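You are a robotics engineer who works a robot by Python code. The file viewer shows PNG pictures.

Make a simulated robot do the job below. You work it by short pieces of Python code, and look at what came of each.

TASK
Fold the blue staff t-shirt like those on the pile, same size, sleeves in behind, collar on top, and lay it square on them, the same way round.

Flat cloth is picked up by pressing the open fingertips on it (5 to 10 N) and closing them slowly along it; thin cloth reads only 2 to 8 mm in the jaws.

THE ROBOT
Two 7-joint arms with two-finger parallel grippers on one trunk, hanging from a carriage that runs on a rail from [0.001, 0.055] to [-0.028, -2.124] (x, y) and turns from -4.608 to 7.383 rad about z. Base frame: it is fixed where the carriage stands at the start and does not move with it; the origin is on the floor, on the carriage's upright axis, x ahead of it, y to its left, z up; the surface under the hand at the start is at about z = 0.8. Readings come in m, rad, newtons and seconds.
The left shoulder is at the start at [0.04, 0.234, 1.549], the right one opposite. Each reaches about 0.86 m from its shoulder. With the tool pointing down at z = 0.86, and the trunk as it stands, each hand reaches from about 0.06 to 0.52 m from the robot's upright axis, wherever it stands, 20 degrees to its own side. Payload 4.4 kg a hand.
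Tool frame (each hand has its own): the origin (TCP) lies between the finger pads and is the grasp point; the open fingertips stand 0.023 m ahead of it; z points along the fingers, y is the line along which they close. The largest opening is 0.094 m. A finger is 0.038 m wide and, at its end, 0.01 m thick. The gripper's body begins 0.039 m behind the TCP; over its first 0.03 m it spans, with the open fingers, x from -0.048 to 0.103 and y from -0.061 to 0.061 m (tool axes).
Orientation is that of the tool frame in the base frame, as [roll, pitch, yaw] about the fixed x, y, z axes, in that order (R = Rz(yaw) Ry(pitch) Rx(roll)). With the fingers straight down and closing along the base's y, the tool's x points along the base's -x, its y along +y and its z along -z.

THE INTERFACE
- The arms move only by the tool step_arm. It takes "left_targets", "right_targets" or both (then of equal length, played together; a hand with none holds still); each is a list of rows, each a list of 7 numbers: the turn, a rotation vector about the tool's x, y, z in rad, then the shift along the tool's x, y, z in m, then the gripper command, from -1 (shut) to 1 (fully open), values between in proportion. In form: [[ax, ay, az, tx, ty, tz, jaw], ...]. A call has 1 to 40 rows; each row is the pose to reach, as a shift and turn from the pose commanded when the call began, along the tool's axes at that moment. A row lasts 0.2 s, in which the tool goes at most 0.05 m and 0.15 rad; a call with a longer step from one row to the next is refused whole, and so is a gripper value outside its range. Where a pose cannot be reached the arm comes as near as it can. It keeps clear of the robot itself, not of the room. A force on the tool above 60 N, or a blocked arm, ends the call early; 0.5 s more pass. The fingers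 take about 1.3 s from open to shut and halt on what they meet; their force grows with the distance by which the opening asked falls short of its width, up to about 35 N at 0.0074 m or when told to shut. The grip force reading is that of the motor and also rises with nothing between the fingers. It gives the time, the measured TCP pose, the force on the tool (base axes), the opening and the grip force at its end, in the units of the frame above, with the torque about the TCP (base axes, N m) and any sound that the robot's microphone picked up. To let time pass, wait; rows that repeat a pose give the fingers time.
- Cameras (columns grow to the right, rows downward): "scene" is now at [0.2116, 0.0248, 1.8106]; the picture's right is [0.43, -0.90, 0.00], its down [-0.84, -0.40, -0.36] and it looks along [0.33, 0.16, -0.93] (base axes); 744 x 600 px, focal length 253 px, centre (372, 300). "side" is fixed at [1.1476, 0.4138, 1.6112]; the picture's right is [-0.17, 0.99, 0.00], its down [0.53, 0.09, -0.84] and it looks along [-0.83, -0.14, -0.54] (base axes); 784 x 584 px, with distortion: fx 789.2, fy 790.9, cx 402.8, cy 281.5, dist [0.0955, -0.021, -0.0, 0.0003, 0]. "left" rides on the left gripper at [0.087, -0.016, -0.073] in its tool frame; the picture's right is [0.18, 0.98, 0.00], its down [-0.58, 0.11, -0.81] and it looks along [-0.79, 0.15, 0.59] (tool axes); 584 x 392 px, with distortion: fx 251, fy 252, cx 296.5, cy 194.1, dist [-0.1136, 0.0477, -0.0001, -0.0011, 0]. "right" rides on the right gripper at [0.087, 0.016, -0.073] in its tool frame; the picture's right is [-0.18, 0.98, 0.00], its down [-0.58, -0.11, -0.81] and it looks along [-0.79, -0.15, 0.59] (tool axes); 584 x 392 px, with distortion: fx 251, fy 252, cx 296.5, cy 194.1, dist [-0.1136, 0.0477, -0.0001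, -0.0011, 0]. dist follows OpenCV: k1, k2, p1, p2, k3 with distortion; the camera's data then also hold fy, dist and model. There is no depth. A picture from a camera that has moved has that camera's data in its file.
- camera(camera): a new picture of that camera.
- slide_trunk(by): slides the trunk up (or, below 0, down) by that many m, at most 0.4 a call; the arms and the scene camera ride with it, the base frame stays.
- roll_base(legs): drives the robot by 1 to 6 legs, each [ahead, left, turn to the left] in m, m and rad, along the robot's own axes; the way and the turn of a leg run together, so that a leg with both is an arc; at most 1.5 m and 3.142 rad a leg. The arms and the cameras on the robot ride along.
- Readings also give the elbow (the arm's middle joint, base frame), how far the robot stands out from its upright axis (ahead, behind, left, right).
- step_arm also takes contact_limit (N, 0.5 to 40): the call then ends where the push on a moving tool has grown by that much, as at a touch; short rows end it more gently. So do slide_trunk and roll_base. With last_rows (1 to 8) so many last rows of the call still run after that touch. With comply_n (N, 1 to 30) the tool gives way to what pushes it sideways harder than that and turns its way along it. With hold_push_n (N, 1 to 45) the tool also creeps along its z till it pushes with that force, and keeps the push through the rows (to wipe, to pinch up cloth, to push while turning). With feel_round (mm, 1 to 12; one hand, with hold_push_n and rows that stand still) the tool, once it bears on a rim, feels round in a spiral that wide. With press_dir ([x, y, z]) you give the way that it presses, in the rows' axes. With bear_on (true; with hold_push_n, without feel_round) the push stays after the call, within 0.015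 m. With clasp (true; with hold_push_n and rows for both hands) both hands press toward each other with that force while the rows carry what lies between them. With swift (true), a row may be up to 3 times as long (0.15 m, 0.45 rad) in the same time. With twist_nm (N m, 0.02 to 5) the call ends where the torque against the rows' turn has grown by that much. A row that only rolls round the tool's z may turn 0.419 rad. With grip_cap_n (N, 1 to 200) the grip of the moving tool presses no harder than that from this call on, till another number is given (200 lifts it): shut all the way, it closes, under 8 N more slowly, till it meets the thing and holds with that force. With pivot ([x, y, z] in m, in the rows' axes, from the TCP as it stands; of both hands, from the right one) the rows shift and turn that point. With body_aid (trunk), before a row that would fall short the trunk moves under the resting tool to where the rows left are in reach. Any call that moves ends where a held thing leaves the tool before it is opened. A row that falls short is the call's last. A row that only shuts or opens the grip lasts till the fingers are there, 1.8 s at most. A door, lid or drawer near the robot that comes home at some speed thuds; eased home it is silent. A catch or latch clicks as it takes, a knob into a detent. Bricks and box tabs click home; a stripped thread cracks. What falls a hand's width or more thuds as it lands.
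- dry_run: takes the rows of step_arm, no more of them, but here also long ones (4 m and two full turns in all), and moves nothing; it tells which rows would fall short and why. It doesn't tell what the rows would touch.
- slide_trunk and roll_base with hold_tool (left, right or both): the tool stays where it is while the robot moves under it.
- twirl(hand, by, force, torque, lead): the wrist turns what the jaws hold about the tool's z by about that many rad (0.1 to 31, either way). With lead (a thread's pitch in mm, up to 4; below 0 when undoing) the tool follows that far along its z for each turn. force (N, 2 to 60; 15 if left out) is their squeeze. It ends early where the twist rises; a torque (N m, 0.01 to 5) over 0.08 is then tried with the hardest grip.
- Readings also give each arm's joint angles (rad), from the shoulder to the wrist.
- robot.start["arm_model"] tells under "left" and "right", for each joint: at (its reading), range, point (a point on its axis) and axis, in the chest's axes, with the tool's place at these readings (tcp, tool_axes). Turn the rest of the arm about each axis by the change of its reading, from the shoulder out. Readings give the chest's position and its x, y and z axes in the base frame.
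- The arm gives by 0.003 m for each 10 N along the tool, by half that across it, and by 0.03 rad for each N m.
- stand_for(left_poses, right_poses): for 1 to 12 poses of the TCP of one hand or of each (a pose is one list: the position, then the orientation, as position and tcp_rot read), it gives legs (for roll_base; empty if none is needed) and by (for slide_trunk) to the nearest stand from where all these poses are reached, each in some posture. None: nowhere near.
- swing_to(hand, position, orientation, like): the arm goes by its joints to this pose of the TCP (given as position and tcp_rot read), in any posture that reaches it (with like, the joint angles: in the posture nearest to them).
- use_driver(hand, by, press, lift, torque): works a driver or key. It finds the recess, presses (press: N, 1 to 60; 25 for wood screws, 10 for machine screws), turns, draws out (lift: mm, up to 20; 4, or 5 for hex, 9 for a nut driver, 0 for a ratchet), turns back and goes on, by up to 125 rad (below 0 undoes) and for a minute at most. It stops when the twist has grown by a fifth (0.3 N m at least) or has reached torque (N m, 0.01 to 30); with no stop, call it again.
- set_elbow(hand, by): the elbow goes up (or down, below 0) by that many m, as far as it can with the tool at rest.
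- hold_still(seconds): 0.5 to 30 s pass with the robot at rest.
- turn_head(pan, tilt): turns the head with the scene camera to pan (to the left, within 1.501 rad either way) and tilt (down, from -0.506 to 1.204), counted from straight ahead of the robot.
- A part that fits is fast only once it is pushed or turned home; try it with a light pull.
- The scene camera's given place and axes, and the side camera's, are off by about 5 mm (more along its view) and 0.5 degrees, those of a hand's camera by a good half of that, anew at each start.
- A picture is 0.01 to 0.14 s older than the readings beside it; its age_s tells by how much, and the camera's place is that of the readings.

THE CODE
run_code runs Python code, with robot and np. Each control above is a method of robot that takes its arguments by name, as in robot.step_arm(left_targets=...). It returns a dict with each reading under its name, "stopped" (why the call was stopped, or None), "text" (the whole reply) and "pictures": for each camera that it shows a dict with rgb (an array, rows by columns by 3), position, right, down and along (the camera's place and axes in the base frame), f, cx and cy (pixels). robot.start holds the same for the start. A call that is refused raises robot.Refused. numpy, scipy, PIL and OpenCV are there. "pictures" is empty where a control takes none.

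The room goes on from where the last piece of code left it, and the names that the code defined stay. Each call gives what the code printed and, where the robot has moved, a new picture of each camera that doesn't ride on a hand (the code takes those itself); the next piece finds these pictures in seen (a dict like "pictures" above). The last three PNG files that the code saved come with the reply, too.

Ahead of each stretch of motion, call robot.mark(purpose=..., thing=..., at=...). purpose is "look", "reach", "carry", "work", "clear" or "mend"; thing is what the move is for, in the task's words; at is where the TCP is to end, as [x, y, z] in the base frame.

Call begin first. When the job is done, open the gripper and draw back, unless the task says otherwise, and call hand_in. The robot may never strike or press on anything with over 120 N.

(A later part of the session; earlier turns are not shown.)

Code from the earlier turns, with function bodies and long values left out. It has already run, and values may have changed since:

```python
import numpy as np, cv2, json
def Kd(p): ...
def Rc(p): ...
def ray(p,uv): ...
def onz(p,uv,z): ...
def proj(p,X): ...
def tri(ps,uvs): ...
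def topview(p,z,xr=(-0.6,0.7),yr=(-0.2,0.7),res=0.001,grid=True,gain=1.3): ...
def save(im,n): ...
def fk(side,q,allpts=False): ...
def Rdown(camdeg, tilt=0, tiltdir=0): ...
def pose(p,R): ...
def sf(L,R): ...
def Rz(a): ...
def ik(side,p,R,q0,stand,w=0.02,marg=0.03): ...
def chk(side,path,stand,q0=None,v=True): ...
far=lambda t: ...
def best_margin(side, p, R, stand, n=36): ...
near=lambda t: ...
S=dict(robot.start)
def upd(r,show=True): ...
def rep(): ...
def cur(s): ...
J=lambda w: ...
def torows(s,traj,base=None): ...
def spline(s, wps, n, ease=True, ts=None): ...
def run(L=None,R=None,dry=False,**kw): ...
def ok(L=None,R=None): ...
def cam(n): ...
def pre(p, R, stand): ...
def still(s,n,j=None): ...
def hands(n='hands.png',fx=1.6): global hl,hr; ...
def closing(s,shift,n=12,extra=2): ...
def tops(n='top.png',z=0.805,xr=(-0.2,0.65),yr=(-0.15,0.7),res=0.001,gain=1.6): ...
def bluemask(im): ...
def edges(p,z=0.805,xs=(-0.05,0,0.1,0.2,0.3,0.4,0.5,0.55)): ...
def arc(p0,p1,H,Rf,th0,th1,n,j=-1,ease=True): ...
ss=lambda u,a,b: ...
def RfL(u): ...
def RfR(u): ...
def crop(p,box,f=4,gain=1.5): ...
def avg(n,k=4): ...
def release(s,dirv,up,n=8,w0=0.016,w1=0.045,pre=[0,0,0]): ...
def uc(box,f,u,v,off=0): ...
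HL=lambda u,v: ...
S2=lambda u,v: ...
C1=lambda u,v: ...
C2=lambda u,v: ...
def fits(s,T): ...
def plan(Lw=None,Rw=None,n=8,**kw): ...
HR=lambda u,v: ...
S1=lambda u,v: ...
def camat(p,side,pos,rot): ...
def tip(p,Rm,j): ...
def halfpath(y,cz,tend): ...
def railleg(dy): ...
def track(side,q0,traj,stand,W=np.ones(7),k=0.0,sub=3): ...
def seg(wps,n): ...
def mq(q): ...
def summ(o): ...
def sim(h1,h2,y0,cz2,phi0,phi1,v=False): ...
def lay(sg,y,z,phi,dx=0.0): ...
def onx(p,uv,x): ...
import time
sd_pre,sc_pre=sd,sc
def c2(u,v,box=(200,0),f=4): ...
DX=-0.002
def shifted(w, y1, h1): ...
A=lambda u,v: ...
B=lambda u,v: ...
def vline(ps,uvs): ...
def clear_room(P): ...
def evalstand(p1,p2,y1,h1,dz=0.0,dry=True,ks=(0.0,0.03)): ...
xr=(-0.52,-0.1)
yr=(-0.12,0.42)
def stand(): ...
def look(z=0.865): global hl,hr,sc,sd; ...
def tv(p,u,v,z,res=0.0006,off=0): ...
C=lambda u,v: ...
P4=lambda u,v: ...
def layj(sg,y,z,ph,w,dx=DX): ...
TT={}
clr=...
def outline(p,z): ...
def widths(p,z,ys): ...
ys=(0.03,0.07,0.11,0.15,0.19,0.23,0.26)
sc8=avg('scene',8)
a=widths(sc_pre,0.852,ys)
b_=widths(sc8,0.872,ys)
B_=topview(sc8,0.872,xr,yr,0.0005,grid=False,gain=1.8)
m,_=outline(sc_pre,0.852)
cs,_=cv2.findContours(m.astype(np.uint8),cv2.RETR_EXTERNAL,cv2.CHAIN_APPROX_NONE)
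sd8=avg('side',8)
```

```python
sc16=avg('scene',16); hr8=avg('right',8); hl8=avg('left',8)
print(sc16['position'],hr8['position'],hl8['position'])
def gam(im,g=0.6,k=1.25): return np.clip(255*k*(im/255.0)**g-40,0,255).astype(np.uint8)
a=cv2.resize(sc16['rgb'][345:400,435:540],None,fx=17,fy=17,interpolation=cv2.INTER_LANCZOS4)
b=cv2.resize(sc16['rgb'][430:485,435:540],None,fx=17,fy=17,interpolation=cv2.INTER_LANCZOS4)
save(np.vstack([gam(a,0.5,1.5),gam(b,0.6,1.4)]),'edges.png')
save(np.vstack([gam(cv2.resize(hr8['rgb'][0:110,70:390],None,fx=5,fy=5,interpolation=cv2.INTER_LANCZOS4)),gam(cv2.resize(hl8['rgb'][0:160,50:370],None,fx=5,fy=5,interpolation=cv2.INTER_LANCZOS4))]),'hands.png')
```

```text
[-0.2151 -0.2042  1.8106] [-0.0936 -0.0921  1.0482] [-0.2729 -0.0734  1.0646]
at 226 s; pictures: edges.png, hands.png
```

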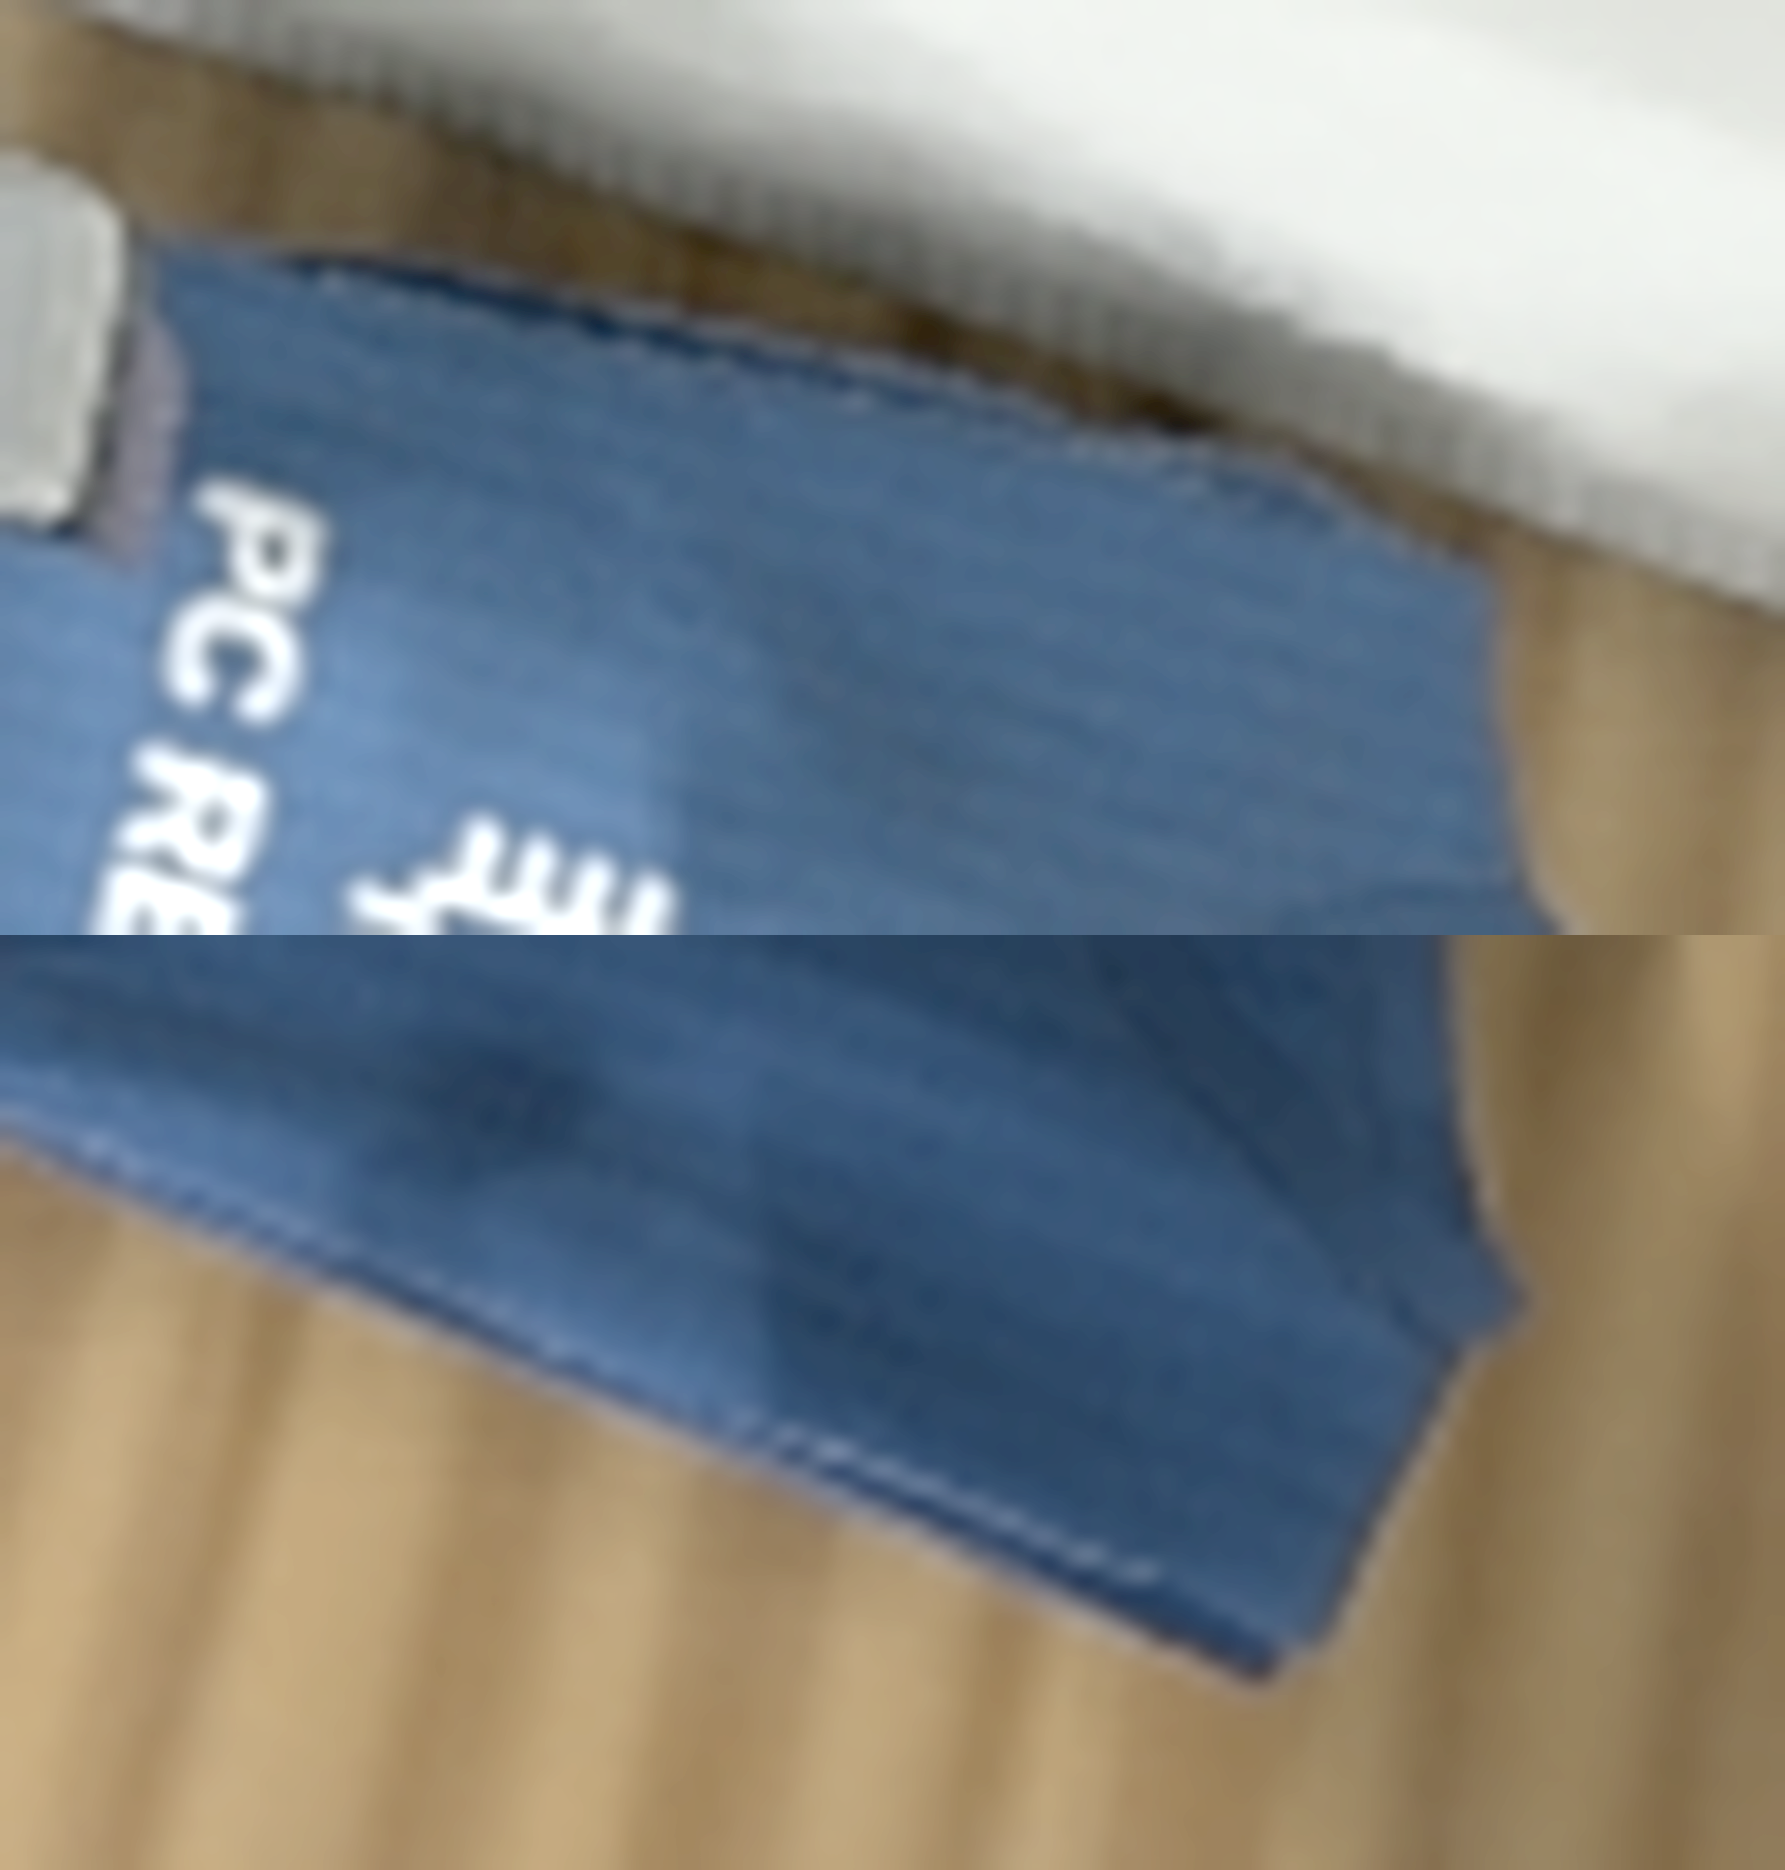

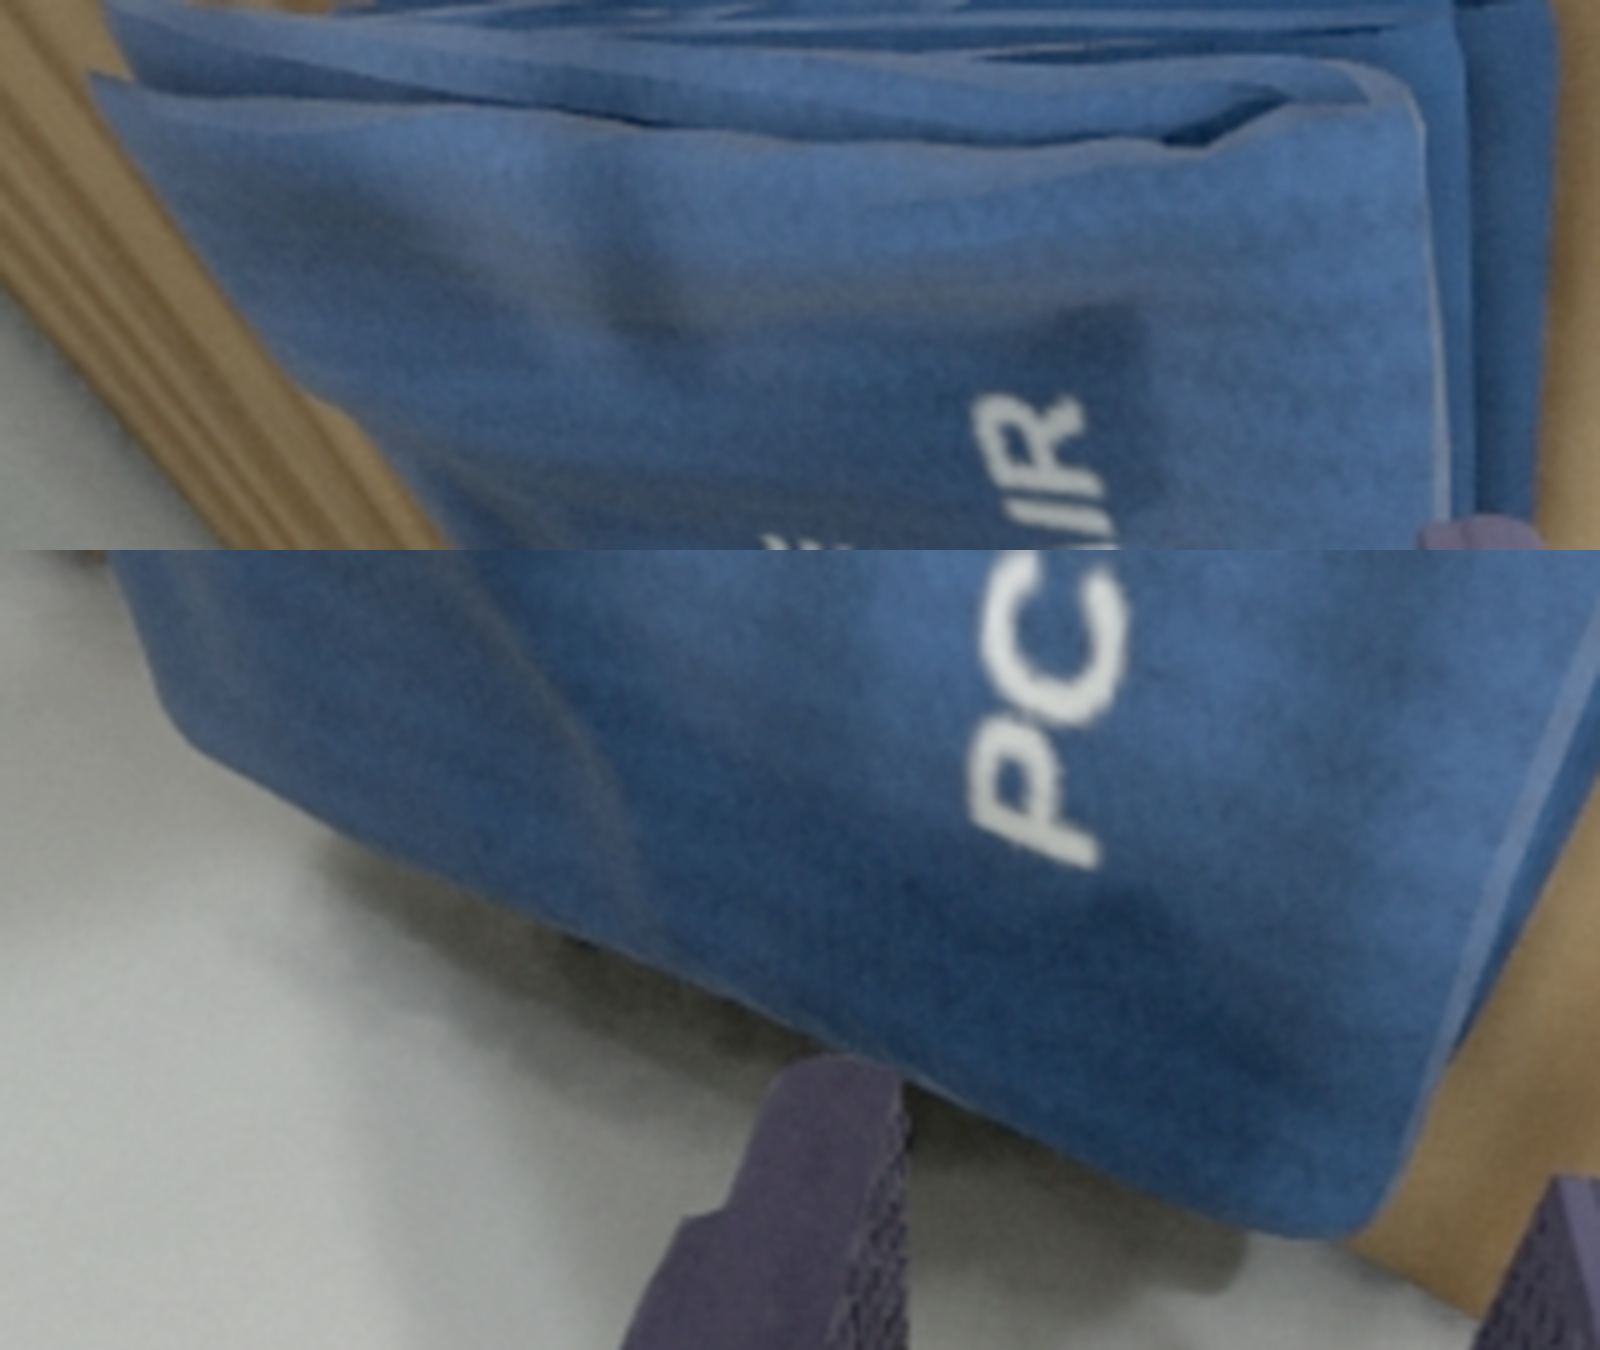

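```python
done=False
for (dl,dr) in (([0.07,-0.02,0.085],[0.06,-0.01,0.085]),([0.05,0.0,0.085],[0.04,0.0,0.085]),([0.03,0.02,0.085],[0.02,0.02,0.085])):
    W={}
    for s,dd in (('left',dl),('right',dr)):
        p,Rm=cur(s); W[s]=[(p+np.array(dd),Rdown(2.5,20,92.5),1.0)]
    L,R=plan(W['left'],W['right'],6)
    o=track('left',S['left_joint angles'],L,stand()); clr=clear_room([e for *_,e in o]); print('clr %.3f'%clr,o[-1][2].round(3))
    if clr>0.10 and ok(L,R):
        robot.mark(purpose='clear',thing='folded blue staff t-shirt on the pile',at=[float(v) for v in (W['left'][0][0]+W['right'][0][0])/2])
        run(L,R); done=True; break
time.sleep(1.0)
look(0.875)
print(done, np.abs(avg('side',8)['rgb'][150:265,295:485].astype(float)-sd8['rgb'][150:265,295:485]).mean())
```

```text
clr 0.114 [-0.258 -0.458  1.227]
dry: every row is in reach
stopped: None t 227.5 base [-0.0015, -0.2047, 3.039] chest [-0.0021, -0.2016, 1.5482]
  left [-0.2909, -0.0766, 1.0771] [-2.794, 0.004, 0.044] F [-0.8, -1.1, -1.5] open 0.0936 grip 0.2 q [0.517, 0.208, -1.398, 1.782, 0.541, -1.314, 1.576] elb [-0.259, -0.457, 1.227]
  right [-0.1218, -0.0585, 1.0771] [-2.791, 0.002, 0.045] F [-1.0, -0.2, -1.0] open 0.0936 grip 0.1 q [-0.654, 0.007, -0.552, 2.231, -0.661, -1.735, 0.243] elb [0.187, 0.001, 1.235]
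True 5.4337147215865755
at 228 s; pictures: scene, side, side_crop.png, top.png, hands.png
```

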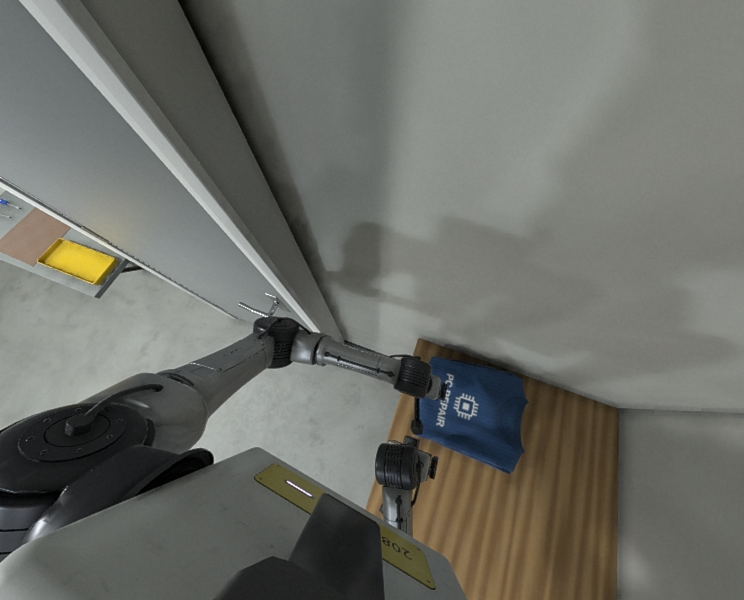

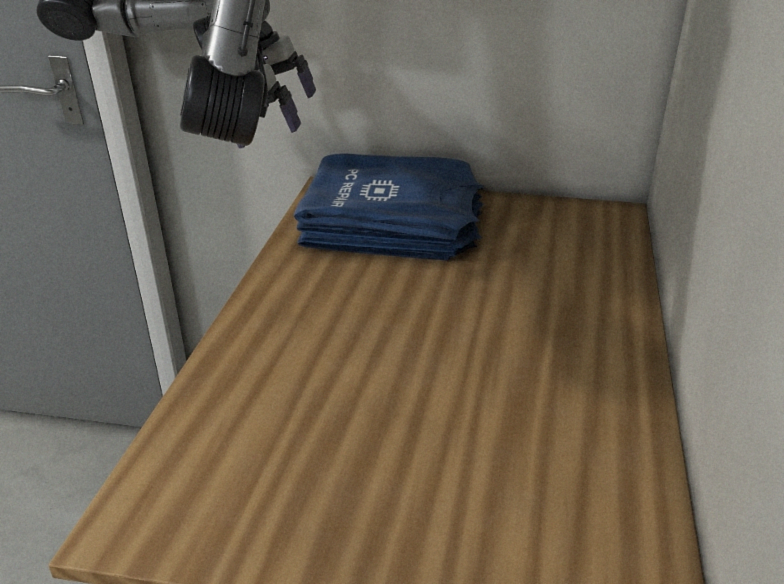

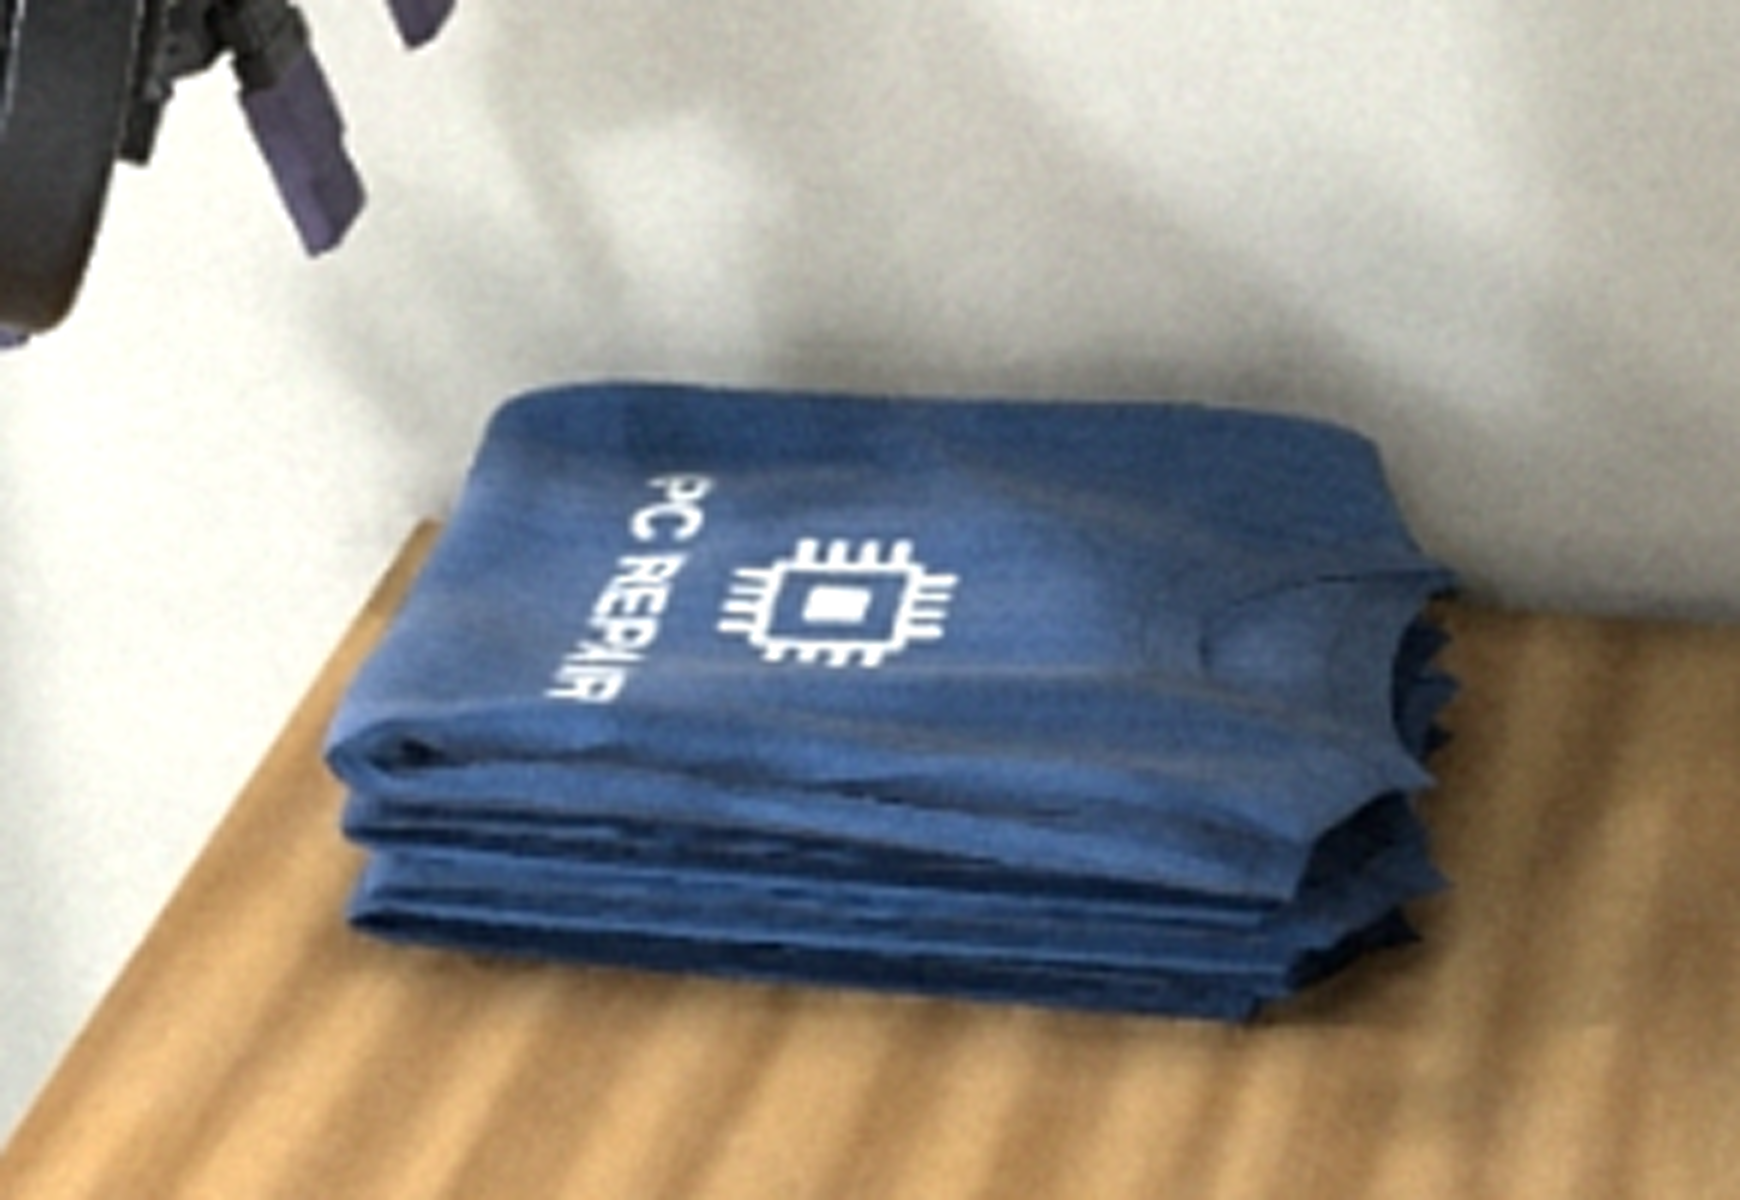

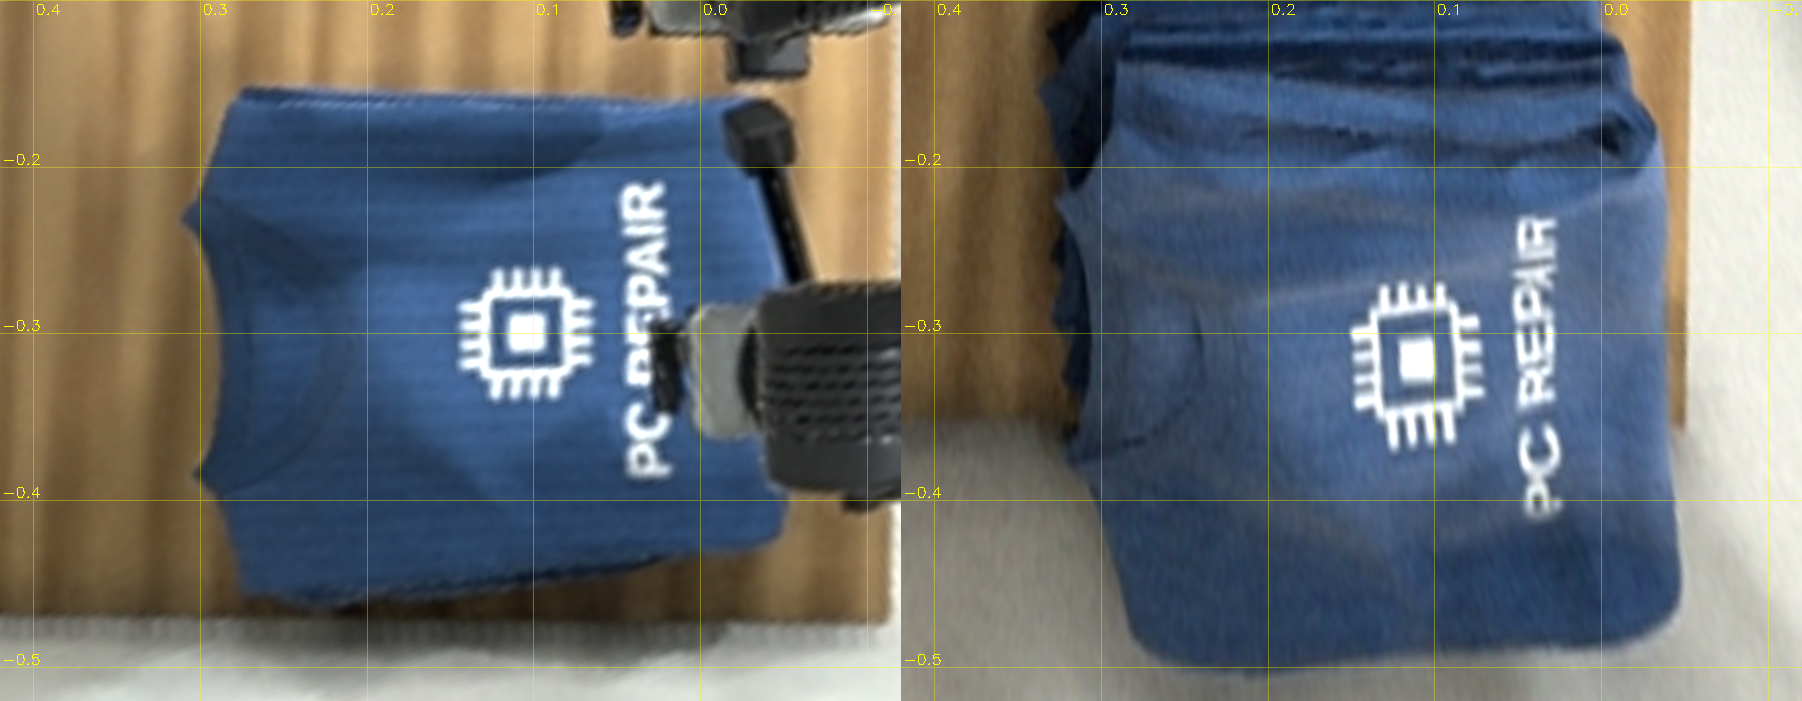

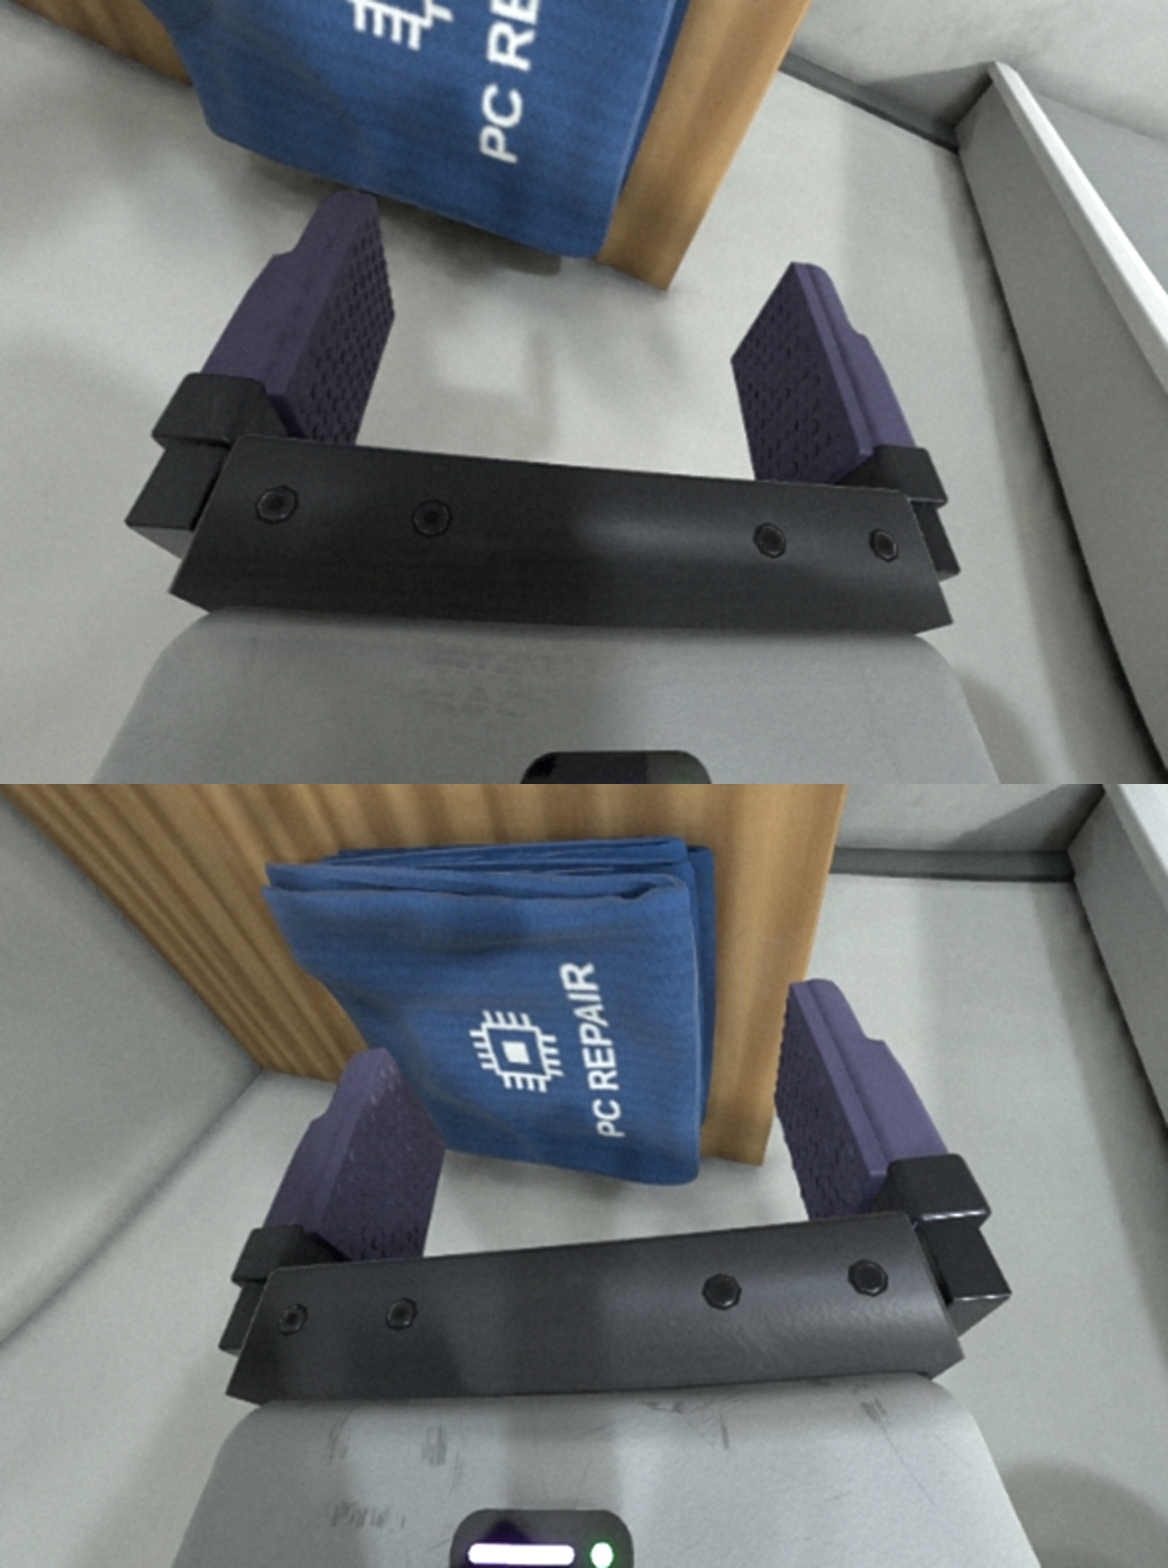

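Request:
hand_in()

```text
Handed in.
```

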